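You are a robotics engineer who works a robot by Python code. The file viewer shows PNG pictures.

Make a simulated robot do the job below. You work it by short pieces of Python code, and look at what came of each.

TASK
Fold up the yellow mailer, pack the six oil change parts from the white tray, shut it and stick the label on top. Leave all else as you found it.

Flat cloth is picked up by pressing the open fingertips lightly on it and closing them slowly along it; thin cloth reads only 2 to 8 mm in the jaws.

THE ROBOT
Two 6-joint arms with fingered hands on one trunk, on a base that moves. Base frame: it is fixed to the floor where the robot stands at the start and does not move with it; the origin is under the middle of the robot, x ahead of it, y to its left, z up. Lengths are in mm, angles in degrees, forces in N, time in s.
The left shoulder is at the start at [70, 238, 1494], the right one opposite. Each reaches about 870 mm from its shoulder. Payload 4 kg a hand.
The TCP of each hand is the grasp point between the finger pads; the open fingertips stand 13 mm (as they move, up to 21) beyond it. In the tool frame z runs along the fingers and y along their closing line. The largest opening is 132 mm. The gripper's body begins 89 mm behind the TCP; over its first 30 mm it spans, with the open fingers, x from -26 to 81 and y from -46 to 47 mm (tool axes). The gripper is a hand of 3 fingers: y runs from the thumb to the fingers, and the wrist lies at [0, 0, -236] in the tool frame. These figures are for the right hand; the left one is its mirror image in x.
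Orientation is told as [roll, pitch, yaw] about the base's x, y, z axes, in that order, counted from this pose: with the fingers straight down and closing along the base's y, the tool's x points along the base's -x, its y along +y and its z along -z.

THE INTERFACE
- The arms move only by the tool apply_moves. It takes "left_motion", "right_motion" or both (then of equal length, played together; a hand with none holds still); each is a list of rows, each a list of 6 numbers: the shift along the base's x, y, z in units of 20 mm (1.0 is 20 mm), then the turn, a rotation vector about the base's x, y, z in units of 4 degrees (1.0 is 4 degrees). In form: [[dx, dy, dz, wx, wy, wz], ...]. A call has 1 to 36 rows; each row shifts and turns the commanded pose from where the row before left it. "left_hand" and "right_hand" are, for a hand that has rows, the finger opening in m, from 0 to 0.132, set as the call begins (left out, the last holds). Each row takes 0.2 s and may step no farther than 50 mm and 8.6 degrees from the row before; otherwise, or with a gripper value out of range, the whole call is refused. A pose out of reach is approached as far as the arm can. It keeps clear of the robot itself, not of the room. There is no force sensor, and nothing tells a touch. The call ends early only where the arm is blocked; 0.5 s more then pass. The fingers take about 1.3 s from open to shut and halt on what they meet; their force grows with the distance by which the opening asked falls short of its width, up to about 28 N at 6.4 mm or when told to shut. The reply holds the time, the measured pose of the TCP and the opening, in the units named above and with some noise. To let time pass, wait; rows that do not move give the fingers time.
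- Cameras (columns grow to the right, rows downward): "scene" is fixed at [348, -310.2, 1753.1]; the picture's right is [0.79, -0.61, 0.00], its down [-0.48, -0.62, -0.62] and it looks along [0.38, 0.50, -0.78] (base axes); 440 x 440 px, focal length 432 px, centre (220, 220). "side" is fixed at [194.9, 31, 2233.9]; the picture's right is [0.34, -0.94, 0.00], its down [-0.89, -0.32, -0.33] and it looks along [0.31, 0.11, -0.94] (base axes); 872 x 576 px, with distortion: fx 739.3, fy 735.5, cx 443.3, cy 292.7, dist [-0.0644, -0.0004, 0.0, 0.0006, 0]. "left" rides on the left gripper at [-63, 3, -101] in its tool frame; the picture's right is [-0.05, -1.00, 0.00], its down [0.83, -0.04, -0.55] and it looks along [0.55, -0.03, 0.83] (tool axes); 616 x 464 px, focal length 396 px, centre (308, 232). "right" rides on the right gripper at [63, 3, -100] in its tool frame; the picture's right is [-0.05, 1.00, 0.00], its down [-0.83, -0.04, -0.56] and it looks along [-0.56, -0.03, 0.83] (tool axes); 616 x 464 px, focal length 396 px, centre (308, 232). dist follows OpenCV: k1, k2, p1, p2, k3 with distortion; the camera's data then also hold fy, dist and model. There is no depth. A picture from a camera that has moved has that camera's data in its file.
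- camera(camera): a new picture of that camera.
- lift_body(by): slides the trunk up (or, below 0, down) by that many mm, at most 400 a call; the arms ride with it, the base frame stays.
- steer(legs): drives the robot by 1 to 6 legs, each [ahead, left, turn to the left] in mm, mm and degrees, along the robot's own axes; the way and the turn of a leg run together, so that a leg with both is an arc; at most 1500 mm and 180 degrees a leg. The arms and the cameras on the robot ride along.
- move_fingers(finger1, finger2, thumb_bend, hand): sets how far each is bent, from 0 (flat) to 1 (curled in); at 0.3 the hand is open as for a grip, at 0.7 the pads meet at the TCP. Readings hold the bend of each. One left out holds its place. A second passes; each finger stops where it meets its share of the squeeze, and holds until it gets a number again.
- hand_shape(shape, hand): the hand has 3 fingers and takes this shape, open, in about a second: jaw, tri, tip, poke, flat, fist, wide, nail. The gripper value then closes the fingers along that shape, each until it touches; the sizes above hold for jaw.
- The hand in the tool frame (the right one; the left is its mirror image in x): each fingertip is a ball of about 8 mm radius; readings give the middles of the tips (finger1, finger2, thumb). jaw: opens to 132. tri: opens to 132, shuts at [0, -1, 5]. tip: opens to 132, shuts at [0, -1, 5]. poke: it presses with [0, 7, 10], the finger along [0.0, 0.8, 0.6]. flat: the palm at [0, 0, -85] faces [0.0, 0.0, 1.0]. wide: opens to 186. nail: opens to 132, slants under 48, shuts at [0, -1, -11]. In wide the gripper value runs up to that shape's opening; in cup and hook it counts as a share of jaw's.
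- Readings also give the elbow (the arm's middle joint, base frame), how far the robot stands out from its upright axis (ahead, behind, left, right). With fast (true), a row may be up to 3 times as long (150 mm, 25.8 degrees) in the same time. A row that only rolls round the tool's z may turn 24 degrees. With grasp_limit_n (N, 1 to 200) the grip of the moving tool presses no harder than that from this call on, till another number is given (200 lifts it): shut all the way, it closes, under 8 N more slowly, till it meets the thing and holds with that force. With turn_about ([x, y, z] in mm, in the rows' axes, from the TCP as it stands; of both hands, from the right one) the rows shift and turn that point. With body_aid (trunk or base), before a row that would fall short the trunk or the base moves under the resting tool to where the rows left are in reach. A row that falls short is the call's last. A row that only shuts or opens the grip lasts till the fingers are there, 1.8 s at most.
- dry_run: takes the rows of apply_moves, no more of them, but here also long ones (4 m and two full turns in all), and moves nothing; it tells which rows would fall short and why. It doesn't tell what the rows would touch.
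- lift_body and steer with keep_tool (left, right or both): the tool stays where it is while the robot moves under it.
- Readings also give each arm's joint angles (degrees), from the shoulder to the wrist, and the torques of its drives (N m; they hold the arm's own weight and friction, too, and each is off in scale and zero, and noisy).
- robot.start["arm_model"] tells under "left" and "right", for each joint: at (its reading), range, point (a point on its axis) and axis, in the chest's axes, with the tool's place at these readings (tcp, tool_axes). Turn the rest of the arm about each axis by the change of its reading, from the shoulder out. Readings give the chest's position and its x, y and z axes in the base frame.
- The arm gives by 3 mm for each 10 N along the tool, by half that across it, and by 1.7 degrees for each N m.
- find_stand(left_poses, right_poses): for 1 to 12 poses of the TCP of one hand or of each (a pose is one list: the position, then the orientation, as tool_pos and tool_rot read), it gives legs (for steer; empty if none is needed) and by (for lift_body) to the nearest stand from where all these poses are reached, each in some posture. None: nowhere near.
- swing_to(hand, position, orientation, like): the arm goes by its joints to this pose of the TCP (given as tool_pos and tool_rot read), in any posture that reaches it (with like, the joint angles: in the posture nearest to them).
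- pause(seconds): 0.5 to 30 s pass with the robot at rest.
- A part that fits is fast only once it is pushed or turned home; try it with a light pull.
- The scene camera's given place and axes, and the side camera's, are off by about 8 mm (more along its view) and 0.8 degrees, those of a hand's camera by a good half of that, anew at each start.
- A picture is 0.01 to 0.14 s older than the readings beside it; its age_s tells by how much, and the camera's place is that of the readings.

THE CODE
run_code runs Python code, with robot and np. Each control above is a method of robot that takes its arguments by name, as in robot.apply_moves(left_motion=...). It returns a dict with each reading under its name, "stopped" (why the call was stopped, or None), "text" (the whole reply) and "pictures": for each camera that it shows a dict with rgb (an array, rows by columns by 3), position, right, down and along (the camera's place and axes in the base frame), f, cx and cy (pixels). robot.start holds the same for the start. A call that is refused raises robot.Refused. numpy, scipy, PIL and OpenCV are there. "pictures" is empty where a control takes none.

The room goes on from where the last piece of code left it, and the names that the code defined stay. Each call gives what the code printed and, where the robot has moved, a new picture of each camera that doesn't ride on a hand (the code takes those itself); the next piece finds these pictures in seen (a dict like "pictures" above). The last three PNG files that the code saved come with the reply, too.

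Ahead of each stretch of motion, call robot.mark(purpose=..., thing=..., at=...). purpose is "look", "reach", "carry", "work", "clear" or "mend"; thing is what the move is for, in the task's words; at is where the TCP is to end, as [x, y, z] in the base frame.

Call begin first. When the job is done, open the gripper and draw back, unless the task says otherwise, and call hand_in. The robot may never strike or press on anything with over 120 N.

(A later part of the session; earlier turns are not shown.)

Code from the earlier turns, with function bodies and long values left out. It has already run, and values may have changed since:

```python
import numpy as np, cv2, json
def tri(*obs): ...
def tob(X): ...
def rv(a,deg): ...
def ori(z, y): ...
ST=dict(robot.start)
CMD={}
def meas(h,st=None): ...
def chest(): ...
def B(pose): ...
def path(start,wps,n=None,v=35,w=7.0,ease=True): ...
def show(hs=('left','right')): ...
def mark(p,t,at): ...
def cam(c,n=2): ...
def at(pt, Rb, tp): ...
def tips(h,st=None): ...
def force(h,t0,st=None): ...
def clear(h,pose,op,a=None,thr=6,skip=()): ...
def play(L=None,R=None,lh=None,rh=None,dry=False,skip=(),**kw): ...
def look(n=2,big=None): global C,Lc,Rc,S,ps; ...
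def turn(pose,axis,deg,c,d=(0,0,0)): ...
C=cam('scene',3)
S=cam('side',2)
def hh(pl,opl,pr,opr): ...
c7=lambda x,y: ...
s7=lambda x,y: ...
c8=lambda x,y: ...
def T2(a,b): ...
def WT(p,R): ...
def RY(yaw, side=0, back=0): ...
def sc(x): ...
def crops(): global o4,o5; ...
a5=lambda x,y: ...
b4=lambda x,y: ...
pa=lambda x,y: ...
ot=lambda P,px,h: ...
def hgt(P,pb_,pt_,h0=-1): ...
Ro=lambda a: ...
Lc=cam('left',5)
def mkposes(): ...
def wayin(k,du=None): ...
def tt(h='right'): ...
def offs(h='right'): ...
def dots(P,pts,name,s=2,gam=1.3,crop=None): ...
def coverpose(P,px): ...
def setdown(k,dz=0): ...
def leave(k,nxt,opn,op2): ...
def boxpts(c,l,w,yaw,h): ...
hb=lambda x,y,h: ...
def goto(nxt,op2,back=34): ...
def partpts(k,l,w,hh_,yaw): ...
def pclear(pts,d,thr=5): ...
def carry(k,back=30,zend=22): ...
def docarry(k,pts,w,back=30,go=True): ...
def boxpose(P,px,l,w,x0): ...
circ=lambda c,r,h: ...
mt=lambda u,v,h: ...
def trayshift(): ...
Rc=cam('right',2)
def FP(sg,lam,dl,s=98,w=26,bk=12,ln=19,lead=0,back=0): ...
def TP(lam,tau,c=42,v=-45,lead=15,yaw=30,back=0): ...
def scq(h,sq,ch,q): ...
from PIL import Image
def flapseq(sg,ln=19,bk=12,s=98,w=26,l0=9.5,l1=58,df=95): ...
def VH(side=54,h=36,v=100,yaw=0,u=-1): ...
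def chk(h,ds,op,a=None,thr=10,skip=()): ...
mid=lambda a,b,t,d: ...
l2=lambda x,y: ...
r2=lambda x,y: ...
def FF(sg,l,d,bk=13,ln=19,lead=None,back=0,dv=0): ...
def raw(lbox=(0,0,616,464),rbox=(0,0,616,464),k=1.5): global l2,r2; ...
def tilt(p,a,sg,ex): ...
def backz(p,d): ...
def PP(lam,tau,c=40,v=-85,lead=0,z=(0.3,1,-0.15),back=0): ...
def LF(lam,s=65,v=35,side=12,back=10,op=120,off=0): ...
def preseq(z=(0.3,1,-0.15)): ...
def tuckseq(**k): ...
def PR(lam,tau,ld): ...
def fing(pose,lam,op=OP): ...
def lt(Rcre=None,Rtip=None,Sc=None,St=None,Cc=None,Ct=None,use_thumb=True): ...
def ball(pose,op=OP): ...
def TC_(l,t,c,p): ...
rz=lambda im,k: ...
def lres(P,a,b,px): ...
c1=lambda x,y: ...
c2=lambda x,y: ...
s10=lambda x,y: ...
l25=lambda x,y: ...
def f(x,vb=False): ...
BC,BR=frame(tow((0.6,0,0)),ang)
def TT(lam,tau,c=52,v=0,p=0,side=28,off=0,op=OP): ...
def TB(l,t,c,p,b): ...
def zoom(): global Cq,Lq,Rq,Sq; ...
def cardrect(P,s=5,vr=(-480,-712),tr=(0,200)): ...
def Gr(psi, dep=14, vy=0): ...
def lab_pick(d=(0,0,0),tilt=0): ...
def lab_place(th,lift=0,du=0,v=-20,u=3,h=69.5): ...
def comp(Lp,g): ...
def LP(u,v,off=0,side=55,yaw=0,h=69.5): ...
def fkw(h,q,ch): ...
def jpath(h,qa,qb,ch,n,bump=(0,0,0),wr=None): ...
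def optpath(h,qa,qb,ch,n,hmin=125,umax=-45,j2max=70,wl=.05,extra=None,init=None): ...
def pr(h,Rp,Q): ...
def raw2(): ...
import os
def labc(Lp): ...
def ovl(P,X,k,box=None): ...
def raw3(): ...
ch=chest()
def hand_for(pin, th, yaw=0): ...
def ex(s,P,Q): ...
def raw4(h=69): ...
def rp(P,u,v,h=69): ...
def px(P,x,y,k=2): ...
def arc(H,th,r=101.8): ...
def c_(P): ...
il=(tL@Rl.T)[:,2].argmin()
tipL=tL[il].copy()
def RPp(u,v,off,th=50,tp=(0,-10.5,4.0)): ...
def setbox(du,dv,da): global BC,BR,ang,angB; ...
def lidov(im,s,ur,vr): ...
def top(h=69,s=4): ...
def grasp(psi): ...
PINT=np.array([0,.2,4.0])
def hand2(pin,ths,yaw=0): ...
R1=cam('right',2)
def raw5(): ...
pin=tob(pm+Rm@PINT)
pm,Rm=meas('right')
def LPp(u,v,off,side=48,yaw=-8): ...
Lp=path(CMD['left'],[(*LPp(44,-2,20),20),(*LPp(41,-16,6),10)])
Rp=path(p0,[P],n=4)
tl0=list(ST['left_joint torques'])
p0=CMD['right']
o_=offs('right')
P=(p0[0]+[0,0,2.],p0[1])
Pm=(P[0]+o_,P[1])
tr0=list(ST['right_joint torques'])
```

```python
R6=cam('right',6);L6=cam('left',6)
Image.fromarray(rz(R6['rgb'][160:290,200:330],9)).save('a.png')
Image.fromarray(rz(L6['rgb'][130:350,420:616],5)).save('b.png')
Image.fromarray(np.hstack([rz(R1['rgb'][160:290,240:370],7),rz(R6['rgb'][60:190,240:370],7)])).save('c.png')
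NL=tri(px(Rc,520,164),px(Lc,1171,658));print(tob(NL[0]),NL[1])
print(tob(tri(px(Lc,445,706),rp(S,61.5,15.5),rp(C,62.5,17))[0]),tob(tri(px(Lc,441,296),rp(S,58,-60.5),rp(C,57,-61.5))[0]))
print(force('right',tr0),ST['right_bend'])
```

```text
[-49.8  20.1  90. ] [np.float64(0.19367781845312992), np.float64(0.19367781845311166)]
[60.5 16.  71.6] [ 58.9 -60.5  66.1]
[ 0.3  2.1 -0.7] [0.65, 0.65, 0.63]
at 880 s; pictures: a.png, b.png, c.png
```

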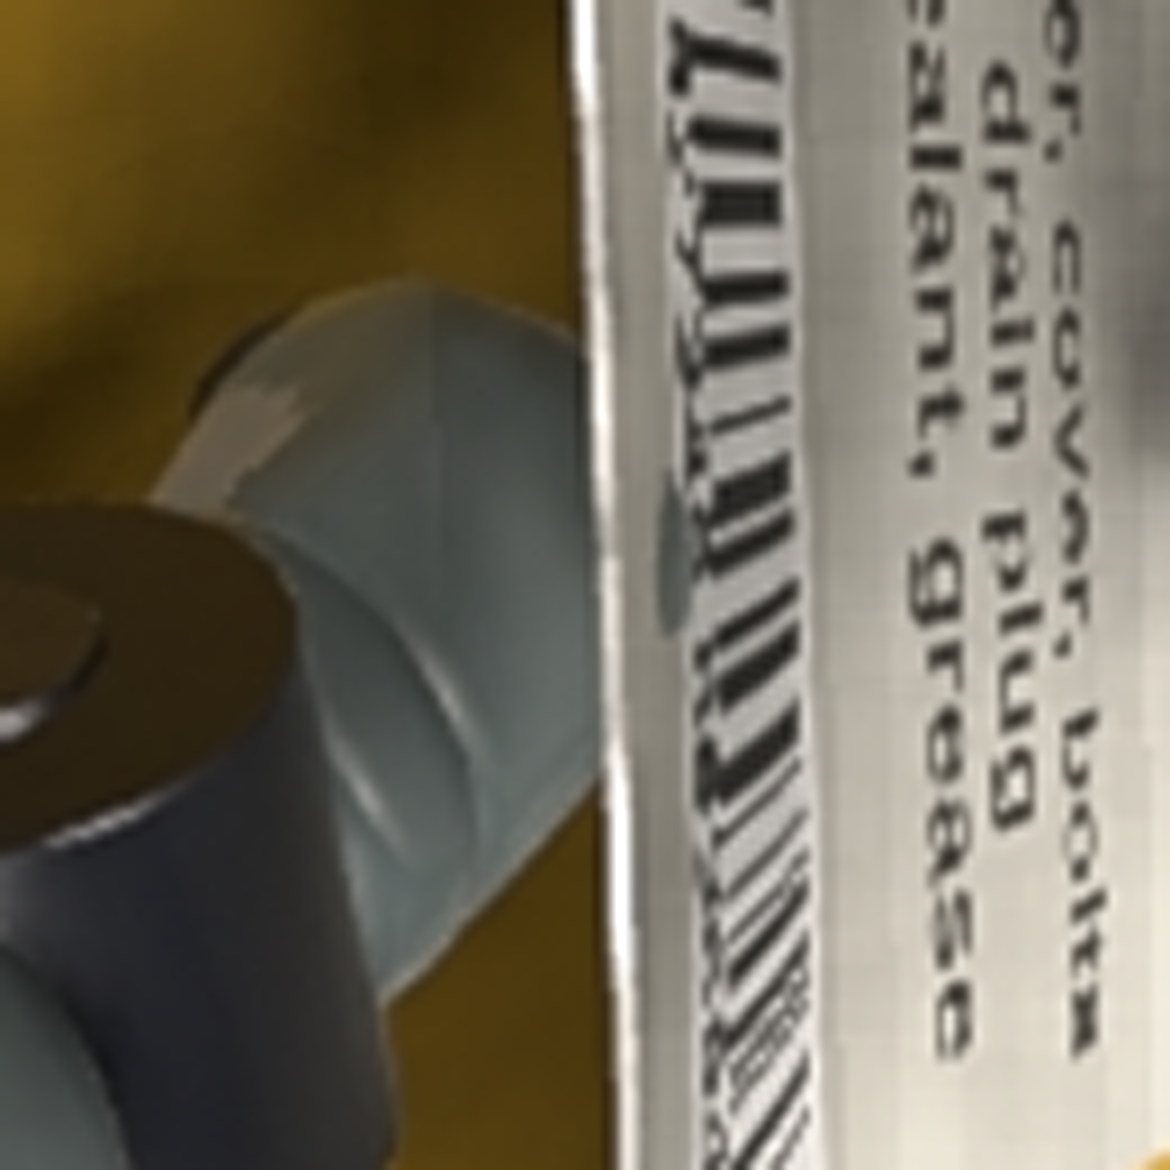

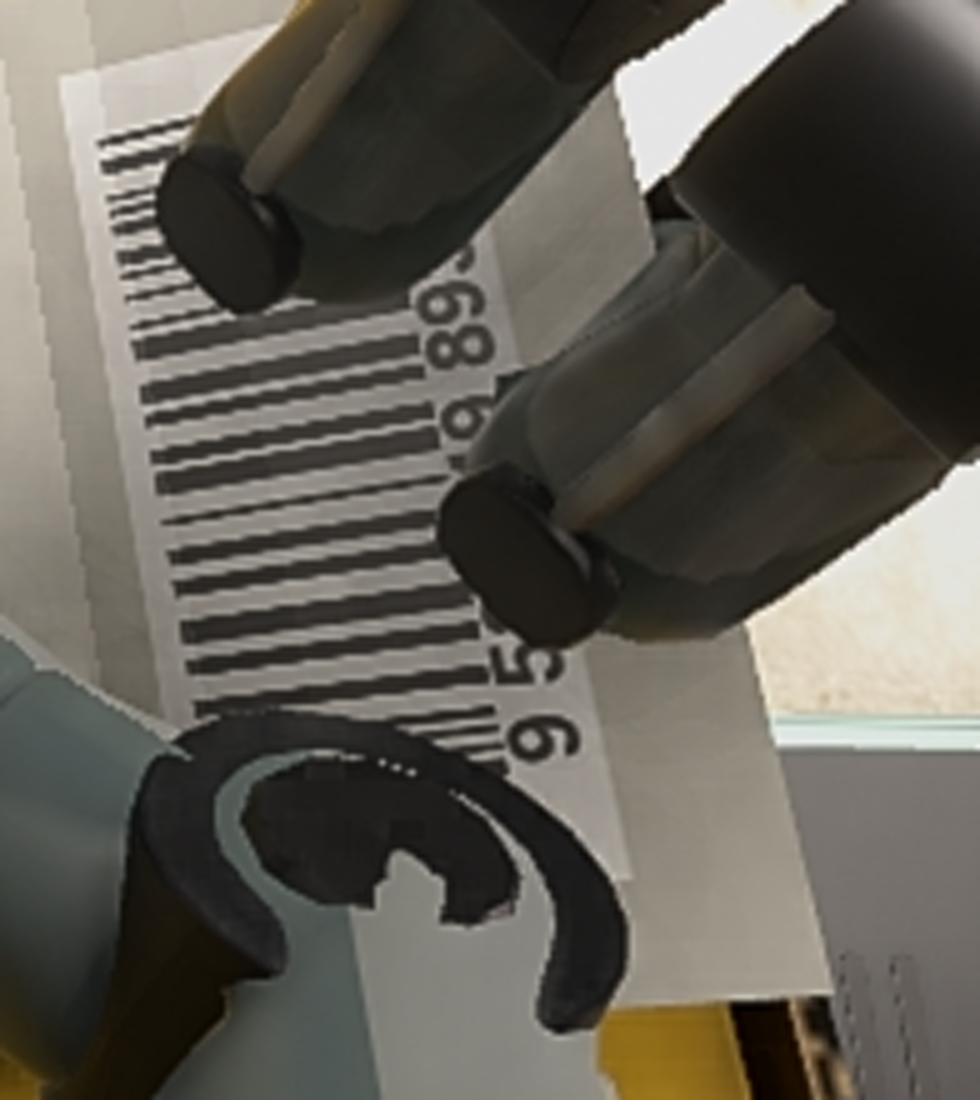

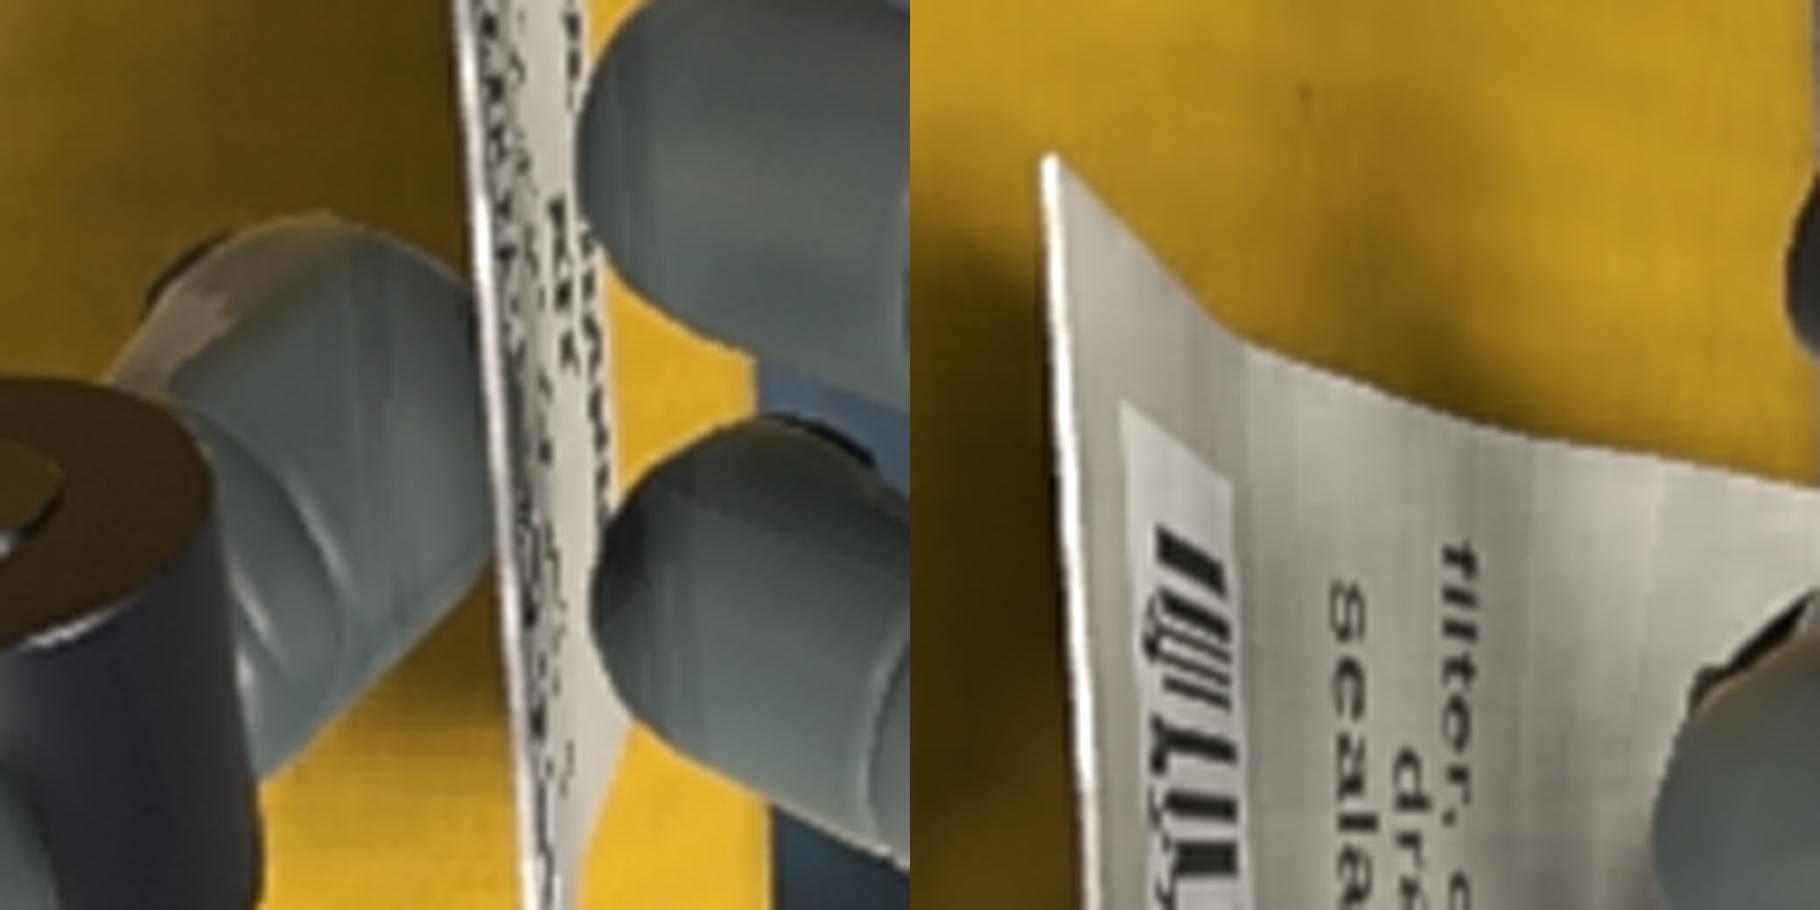

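```python
p0=CMD['right'];P=(p0[0]+BR@np.array([-8.5,-1,3.]),p0[1])
mark('clear','label',P[0])
tlb=list(ST['left_joint torques']);trb=list(ST['right_joint torques'])
play(None,path(p0,[P],n=4))
show();print(tips('right'),ST['right_fingertips'],force('left',tlb),force('right',trb))
look(3);raw5()
```

```text
left box pos [ 31.2 -20.8  87.9] meas-cmd [-0.2  0.3  5.4] rot dev [-0.6 -0.5  0. ] w 4.8 wide q [50.5, -18.1, 0.0, 49.9, 35.7, -89.8, 14.8] tq [9.25, -0.5, -0.12, 1.14, -1.84, 0.07, 0.03]
right box pos [-45.8 -22.1 103.5] meas-cmd [ 2.1  1.  -2.3] rot dev [-0.2 -0.2 -0. ] w 19.0 wide q [0.9, 0.6, 0.0, 123.4, 33.3, -71.2, -16.0] tq [6.81, -0.23, -0.19, 6.36, 0.7, 0.3, -0.04]
[[-37.9  -8.4 117.1]
 [-29.2 -30.3 112.3]
 [-52.5 -21.   85.2]] [[12.3, 15.9, 5.4], [-11.7, 16.1, 4.9], [-0.5, -19.1, 4.1]] [-2.2  0.4  0.6] [ 6.1 -1.  -1.5]
at 881 s; pictures: scene, side, a.png, c.png, b.png
```

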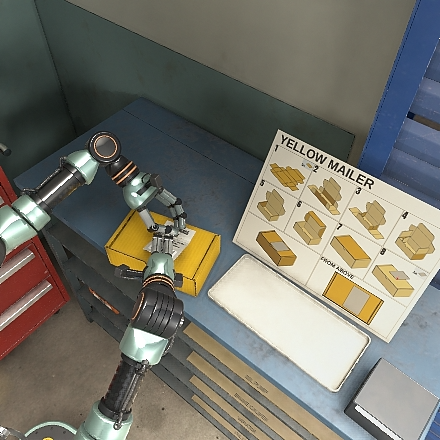

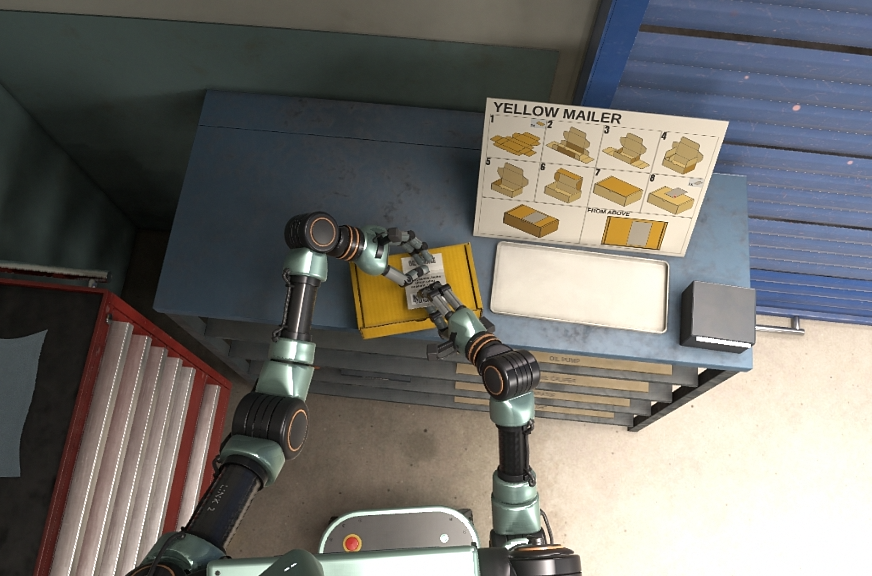

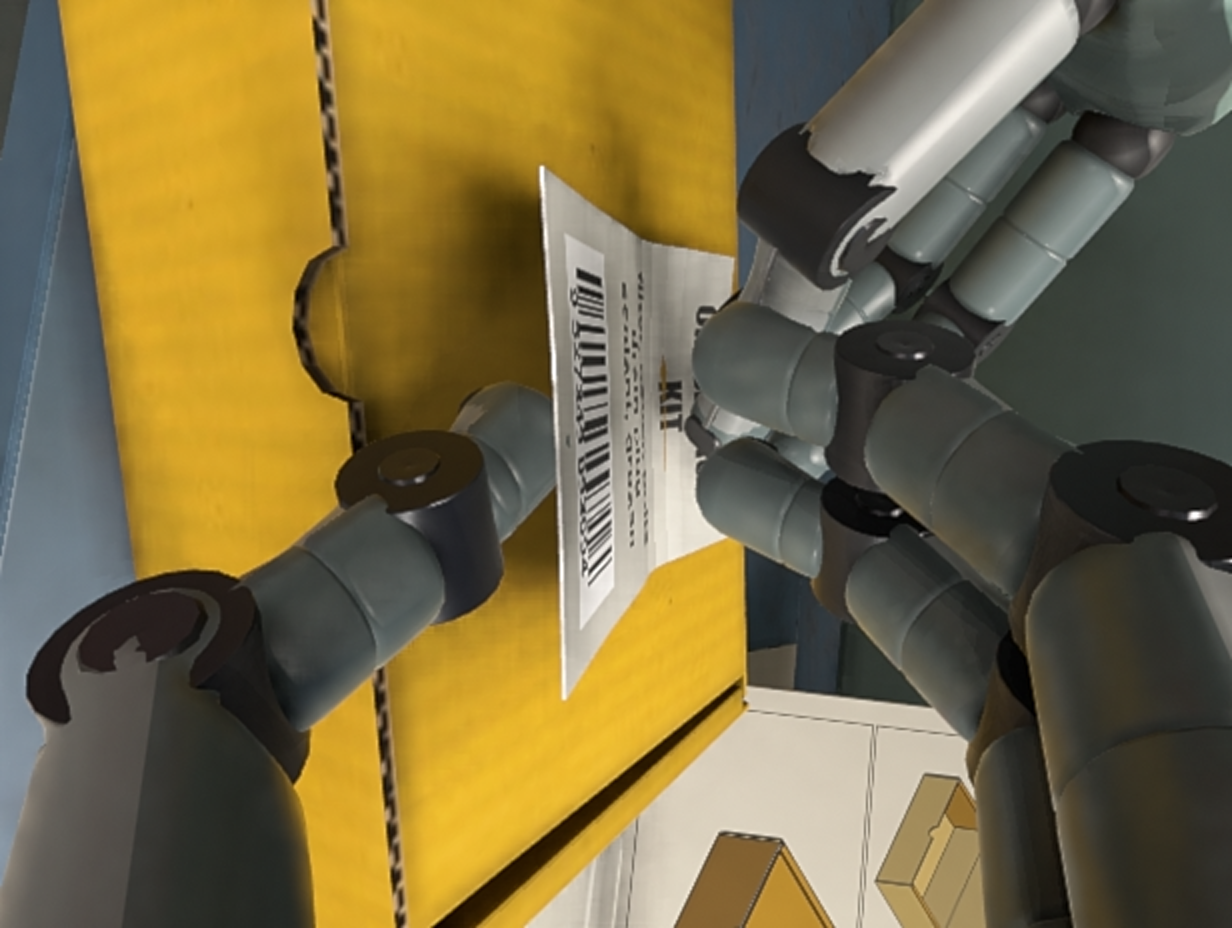

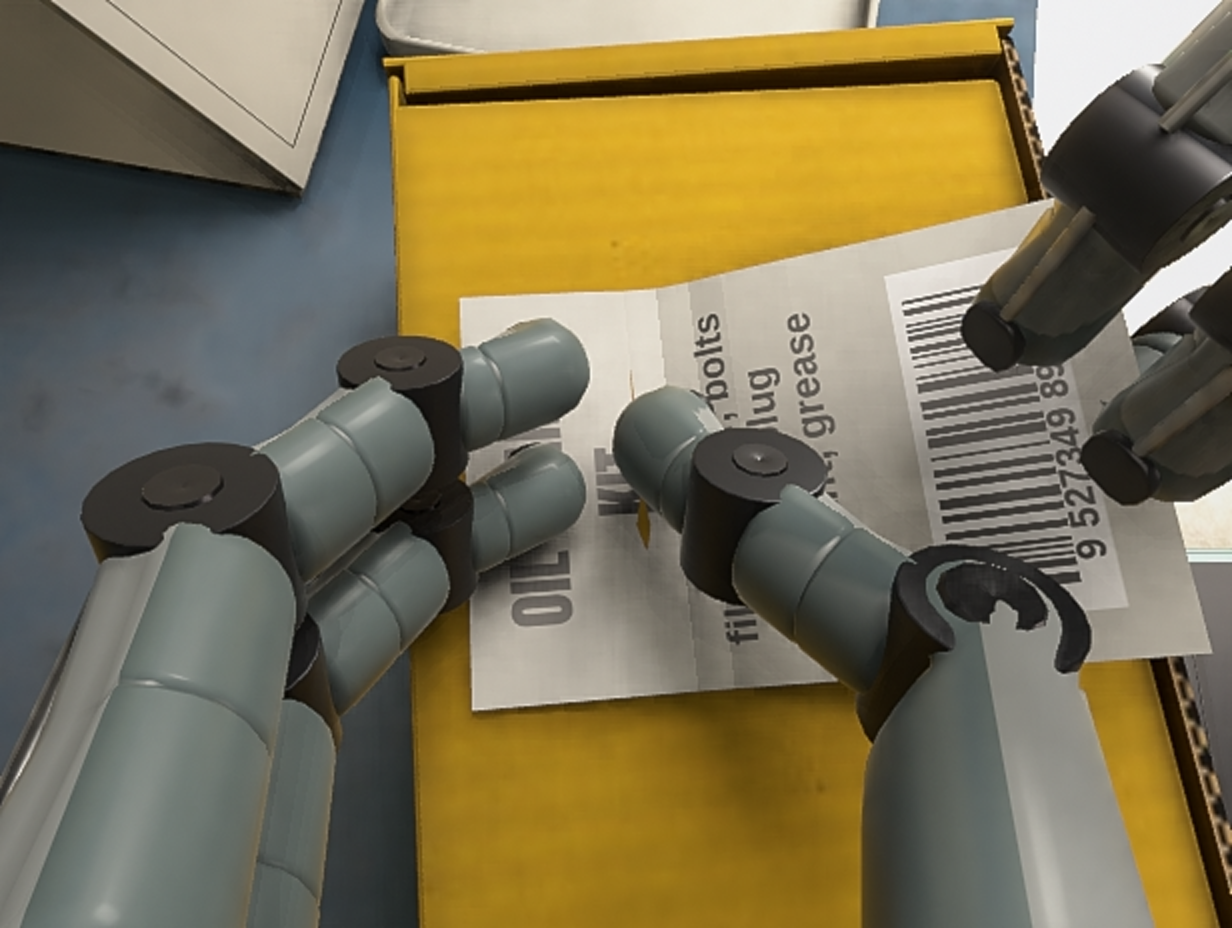

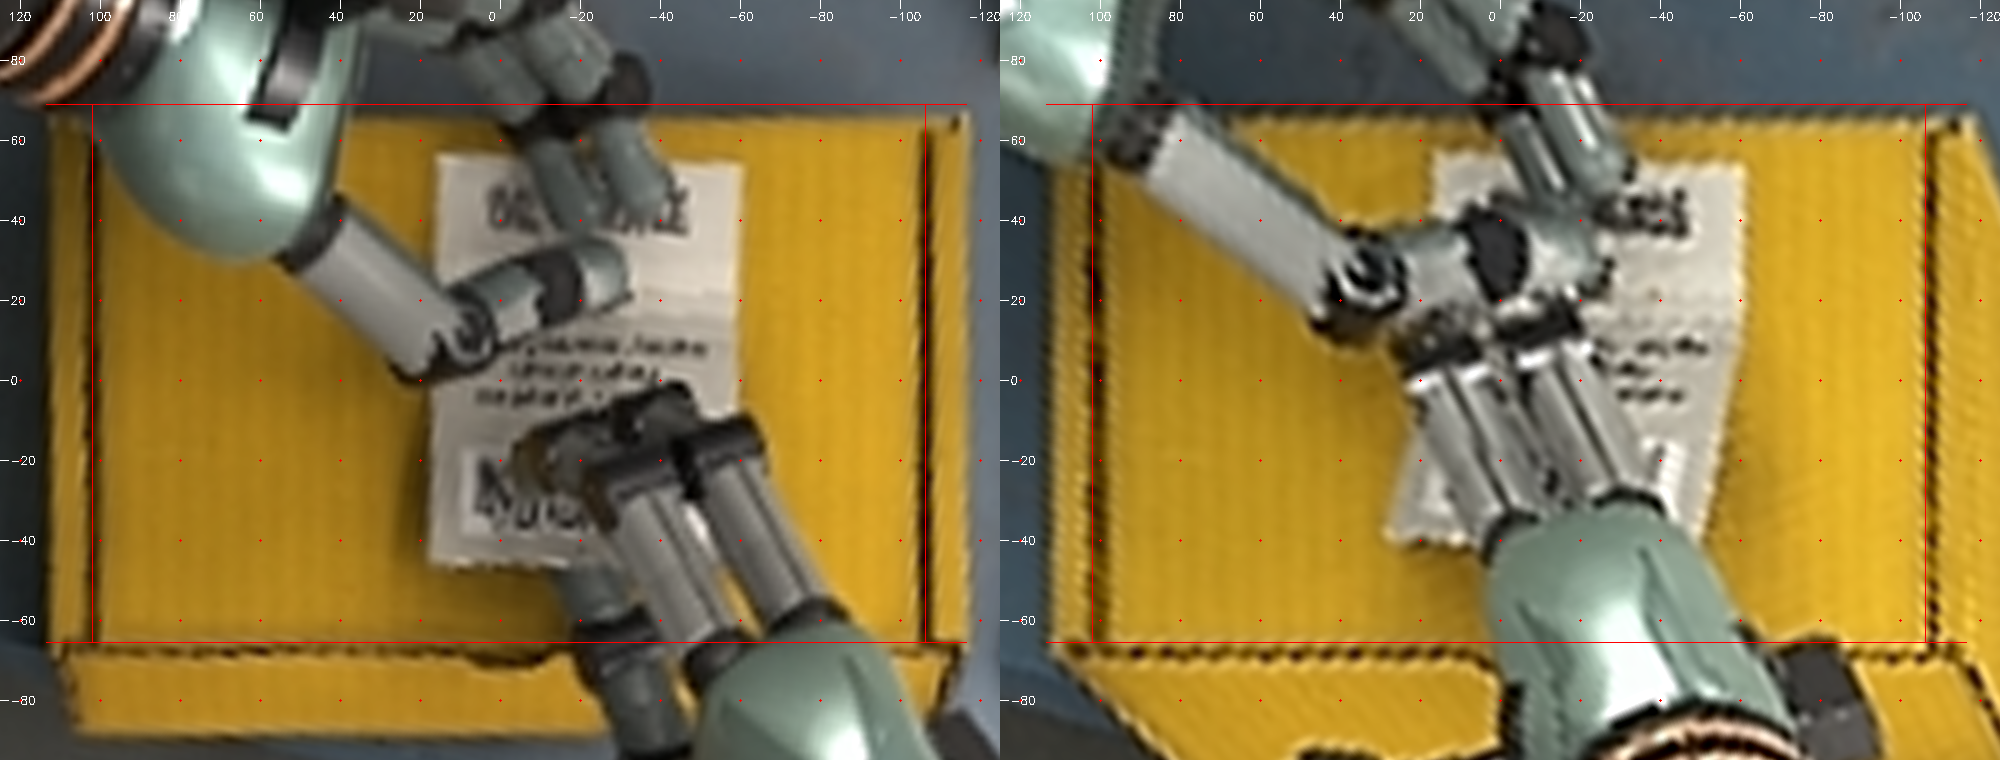

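```python
setbox(-3.0,0,0)
pm,Rm=meas('right');thm=tips('right')[2].copy();print(thm,tips('left'))
o_=offs('right')
def roll(d,du=0,dz=0,dv=0,yaw=0):
    P=turn((pm,Rm),(0,1,0),d,thm,(du,dv,dz))
    return turn(P,(0,0,1),yaw,thm+np.array([du,dv,dz])) if yaw else P
q=np.array(ST['right_joint angles'])
for yaw in(0,10):
  for d in(0,15,30,40,50,60):
    P=roll(d,-d*.1,0,0,yaw*d/60);o,Q=scq('right',[P],chest(),q);T_=np.array(ST['right_fingertips'])@B(P)[1].T+B(P)[0]
    print(yaw,d,o,Q[0],hh(meas('left'),4,P,19),T_[:2].round().tolist(),clear('right',P,19,thr=8),(BR.T@P[1][:,2]).round(2))
Image.fromarray(rz(cam('left',6)['rgb'][120:340,470:616],6)).save('a.png');Image.fromarray(rz(cam('left',6)['rgb'][130:370,210:400],5)).save('b.png');os.remove('c.png')
```

```text
[-49.5 -21.   85.2] [[ 42.9 -34.3  94.1]
 [ 45.3 -18.1  76. ]
 [ 23.  -22.4  85.1]]
0 0 [10] [  1.   0.   0. 123.  33. -71. -16.] (24, 'T1', 'Atip') [[-35.0, -8.0, 117.0], [-26.0, -30.0, 112.0]] ['lid:Ttip 7'] [ 0.8  0.4 -0.5]
0 15 [9] [ 11.  -1.   0. 119.  29. -90.  -7.] (19, 'T1', 'Atip') [[-29.0, -8.0, 112.0], [-21.0, -30.0, 105.0]] ['lid:Ttip 7'] [ 0.6  0.4 -0.7]
0 30 [8] [  22.   -2.    0.  110.   27. -105.    0.] (16, 'T1', 'Atip') [[-24.0, -8.0, 106.0], [-19.0, -30.0, 97.0]] ['lid:Ttip 7'] [ 0.4  0.4 -0.8]
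0 40 [2] [  28.   -3.    0.  103.   27. -113.    4.] (14, 'T1', 'A2') [[-22.0, -8.0, 100.0], [-18.0, -30.0, 91.0]] ['lid:Ttip 7'] [ 0.3  0.4 -0.9]
0 50 [-2] [  32.   -1.    0.   95.   30. -115.    8.] (12, 'T1', 'A2') [[-21.0, -8.0, 95.0], [-19.0, -30.0, 85.0]] ['lid:Ttip 7'] [ 0.1  0.4 -0.9]
0 60 [-6] [  36.   -0.    0.   85.   34. -115.   11.] (10, 'T1', 'A2') [[-21.0, -8.0, 89.0], [-20.0, -30.0, 79.0]] ['lid:Btip 1'] [-0.   0.4 -0.9]
10 0 [10] [  1.   0.   0. 123.  33. -71. -16.] (24, 'T1', 'Atip') [[-35.0, -8.0, 117.0], [-26.0, -30.0, 112.0]] ['lid:Ttip 7'] [ 0.8  0.4 -0.5]
10 15 [10] [ 12.   1.   0. 118.  32. -90.  -8.] (19, 'T1', 'Atip') [[-29.0, -7.0, 112.0], [-21.0, -29.0, 105.0]] ['lid:Ttip 7'] [ 0.6  0.5 -0.7]
10 30 [9] [  23.   -1.    0.  108.   31. -106.   -3.] (15, 'T1', 'Atip') [[-25.0, -6.0, 106.0], [-18.0, -27.0, 97.0]] ['lid:Ttip 7'] [ 0.4  0.5 -0.8]
10 40 [1] [  30.   -2.    0.  100.   30. -114.   -1.] (13, 'T1', 'A2') [[-24.0, -5.0, 100.0], [-17.0, -26.0, 91.0]] ['lid:Ttip 7'] [ 0.2  0.5 -0.9]
10 50 [-4] [  33.   -1.    0.   91.   33. -115.    1.] (10, 'T1', 'A2') [[-23.0, -4.0, 95.0], [-18.0, -25.0, 85.0]] ['lid:Ttip 7'] [ 0.1  0.5 -0.9]
10 60 [-7] [  38.   -1.    0.   79.   34. -115.    1.] (4, 'T1', 'A1') [[-23.0, -3.0, 89.0], [-19.0, -24.0, 79.0]] ['lid:Btip 1'] [-0.1  0.4 -0.9]
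at 881 s; pictures: a.png, b.png
```

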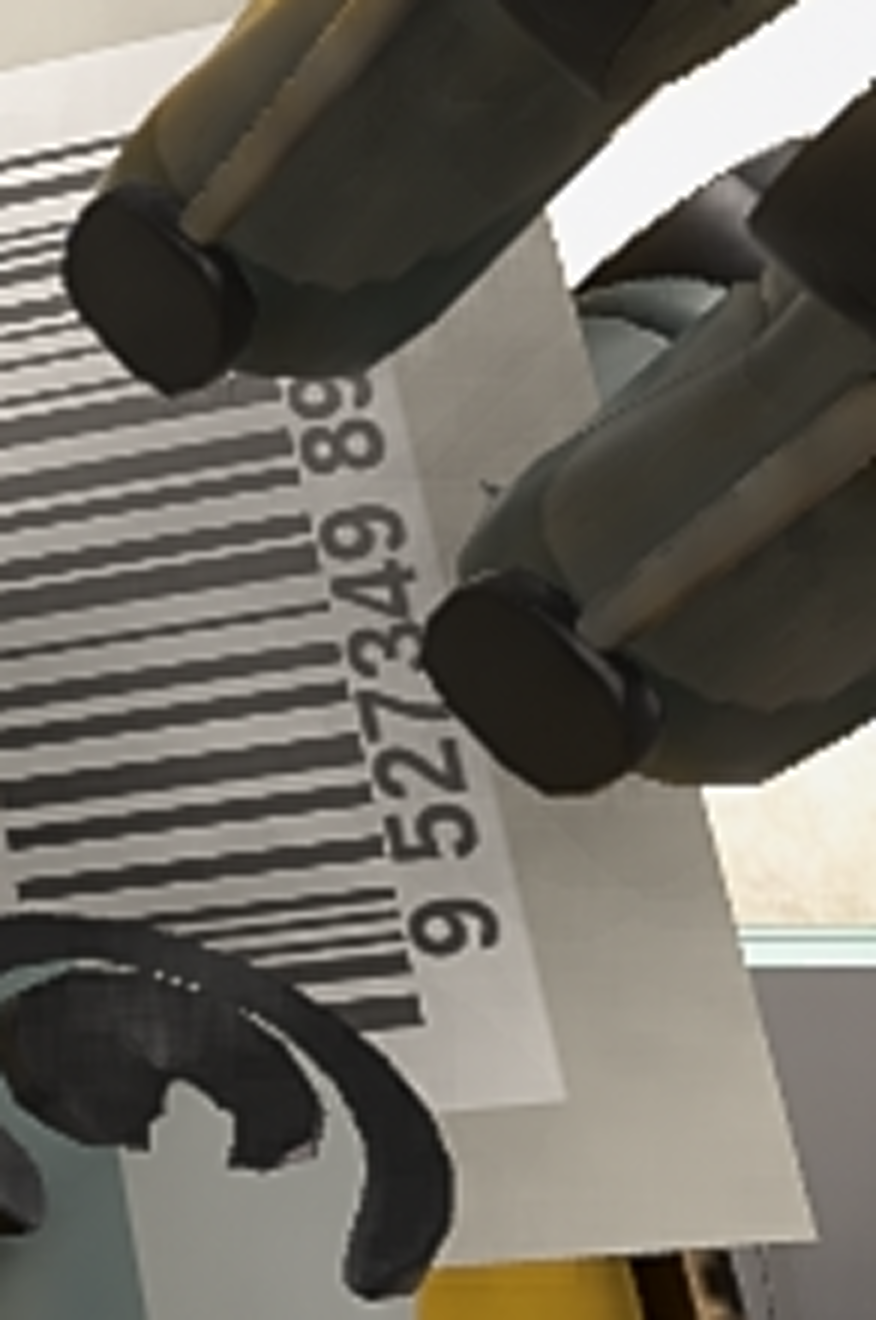

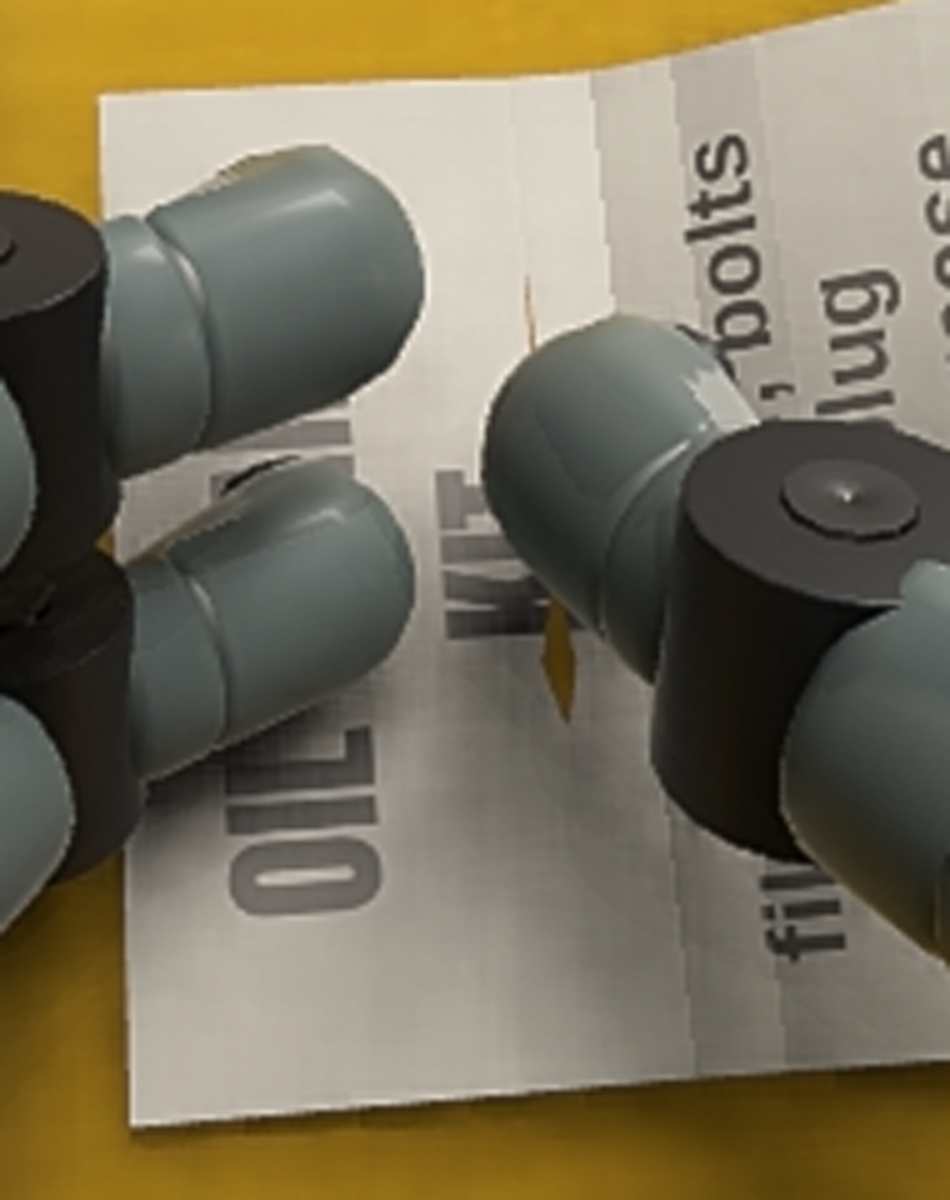

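```python
Rp=[]
for t in (.07,.2,.36,.52,.68,.82,.94,1):
    P=roll(34*t,-3.5*t,.5*t);Rp.append((P[0]-o_,P[1]))
mark('mend','label',Rp[-1][0])
play(None,Rp)
show();print(tips('right'),ST['right_fingertips'],force('left',tlb))
look(3);raw5()
```

```text
left box pos [ 33.4 -21.   90.1] meas-cmd [-1.   0.1  7.6] rot dev [-0.4 -0.6  0.1] w 4.9 wide q [50.5, -18.1, 0.0, 49.8, 35.7, -89.8, 14.7] tq [9.37, -0.62, -0.13, 1.14, -1.68, 0.18, -0.02]
right box pos [-39.  -22.9  97.1] meas-cmd [ 0.2  0.1 -2.3] rot dev [-0.1 -0.   0.2] w 17.1 wide q [23.9, -2.0, 0.0, 108.2, 27.6, -108.8, 2.2] tq [11.51, -1.34, -0.16, 5.1, 0.09, 0.52, -0.07]
[[-25.   -9.2 104. ]
 [-20.3 -31.6  93.6]
 [-54.9 -21.9  85.7]] [[12.3, 15.9, 5.4], [-12.8, 15.5, 6.0], [-0.5, -19.1, 4.1]] [-2.4  1.   0.4]
at 883 s; pictures: scene, side, a.png, c.png, b.png
```

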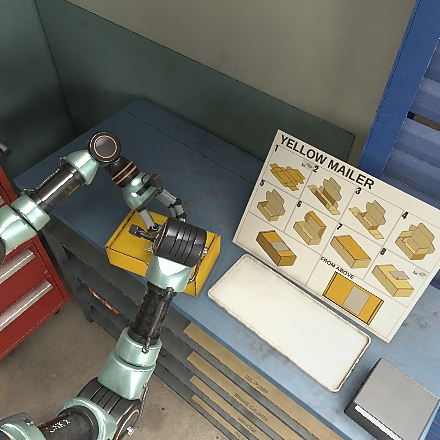

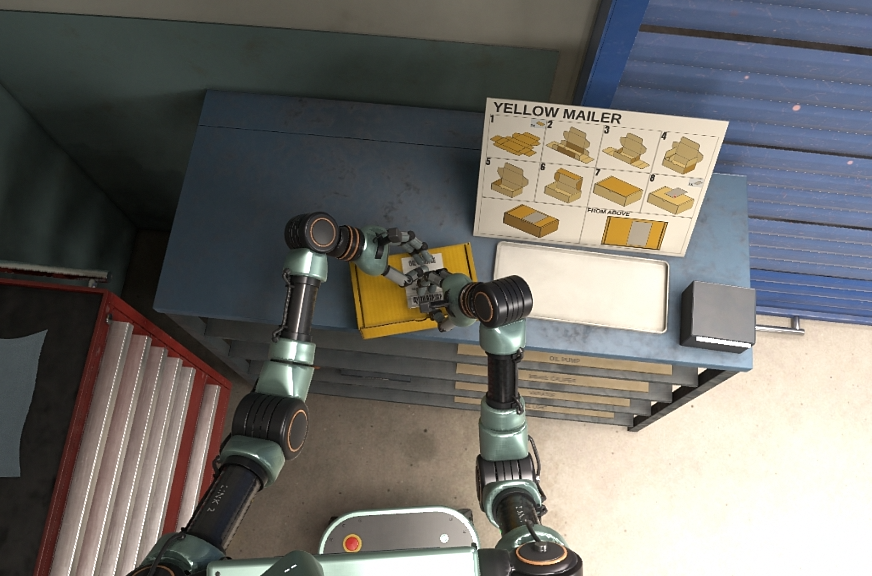

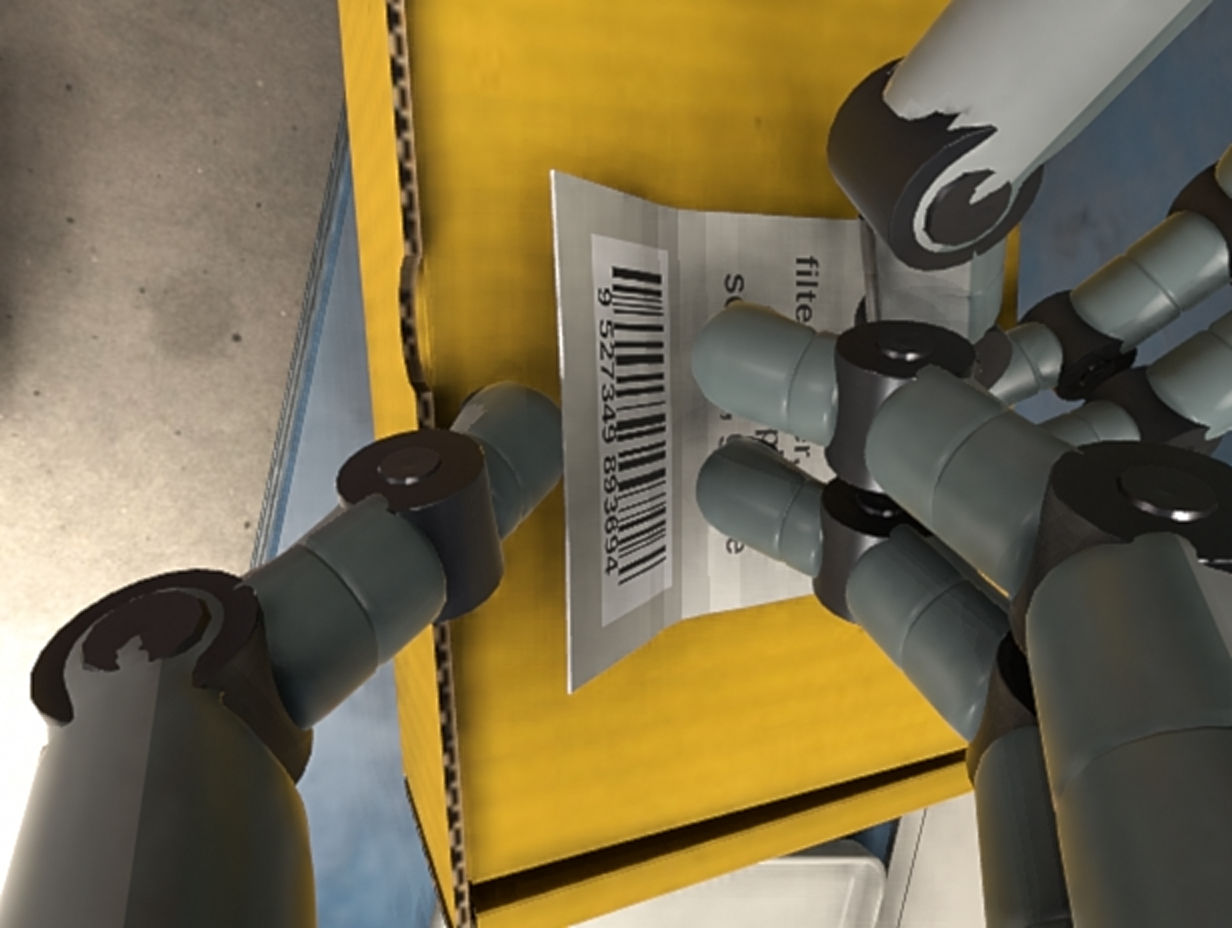

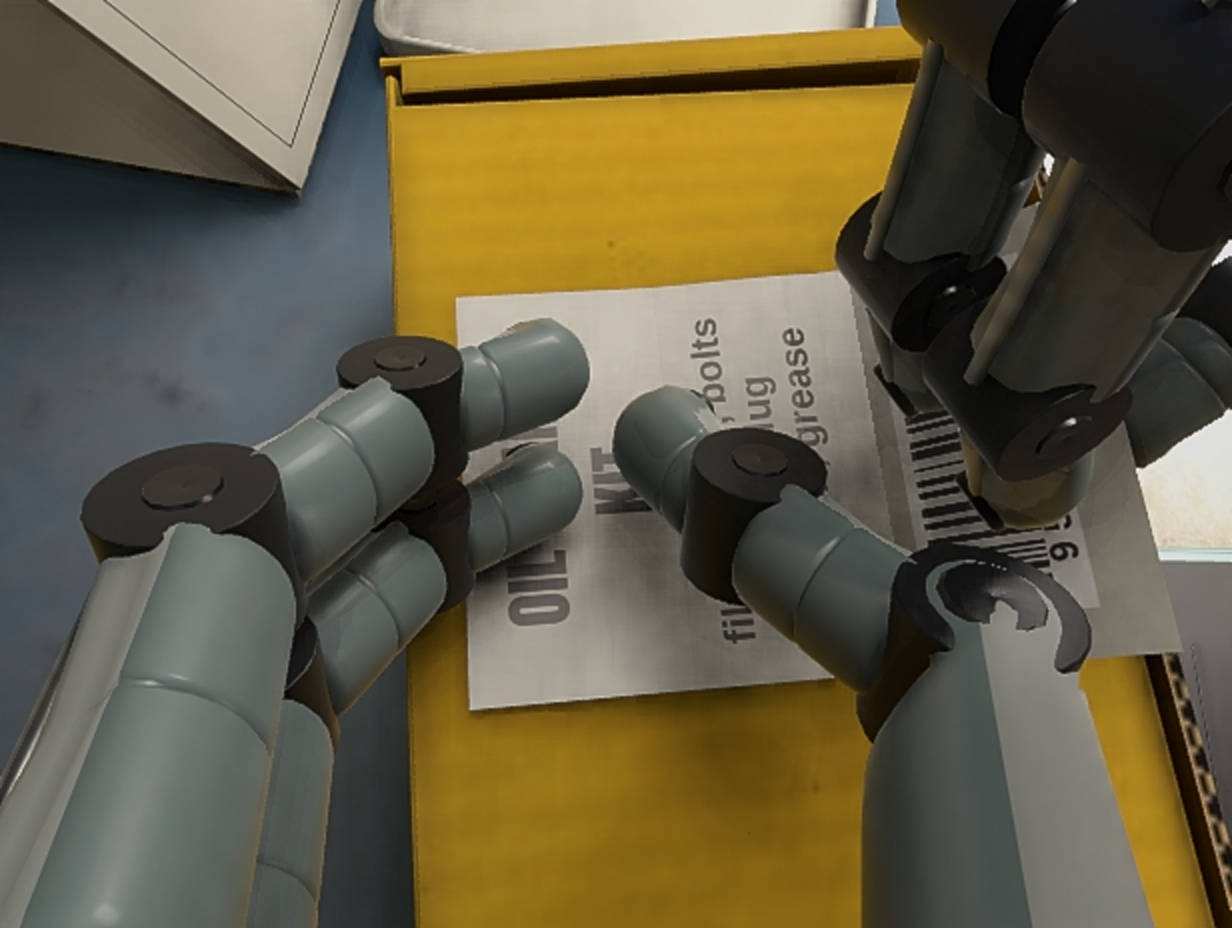

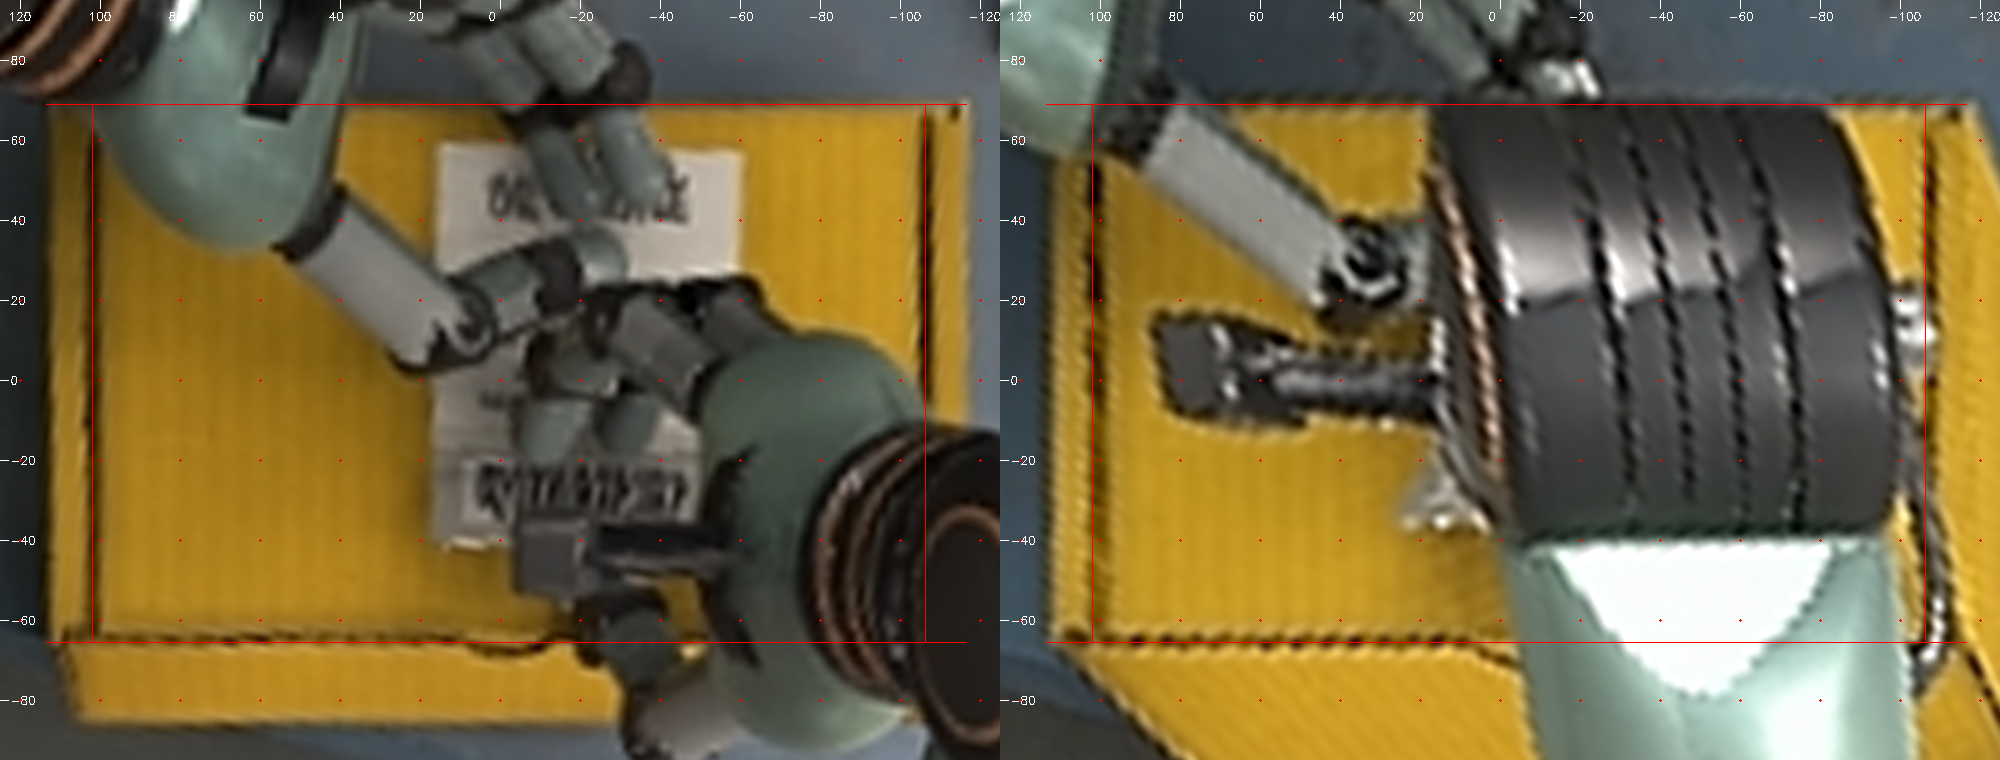

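```python
p0=CMD['right'];P=(p0[0]+BR@np.array([-7.5,0,0.]),p0[1])
print(scq('right',[P],chest(),np.array(ST['right_joint angles'])))
mark('clear','label',P[0])
tlb=list(ST['left_joint torques']);trb=list(ST['right_joint torques'])
play(None,path(p0,[P],n=4))
show();print(tips('right'),ST['right_fingertips'],force('left',tlb),force('right',trb))
look(3);raw5()
```

```text
([6], array([[  23.,   -2.,    0.,  109.,   28., -109.,    3.]]))
left box pos [ 33.5 -20.7  90.3] meas-cmd [-0.8  0.3  7.8] rot dev [-0.4 -0.6  0.1] w 4.3 wide q [50.6, -18.0, 0.0, 49.8, 35.7, -89.8, 14.7] tq [9.19, -0.44, -0.13, 1.22, -1.64, 0.01, 0.04]
right box pos [-48.2 -22.4  98.3] meas-cmd [-1.4  0.7 -1.1] rot dev [-0.2 -0.   0.2] w 15.5 wide q [22.6, -1.8, 0.0, 110.3, 28.0, -109.5, 2.6] tq [11.4, -0.2, -0.08, 4.81, 0.26, 0.6, 0.0]
[[-34.1  -8.7 105.2]
 [-29.4 -31.1  94.8]
 [-63.  -21.5  88. ]] [[12.3, 15.9, 5.4], [-12.8, 15.5, 6.0], [-0.4, -17.8, 3.5]] [ 0.7 -0.7 -0.3] [-0.1  0.3  0.1]
at 884 s; pictures: scene, side, a.png, c.png, b.png
```

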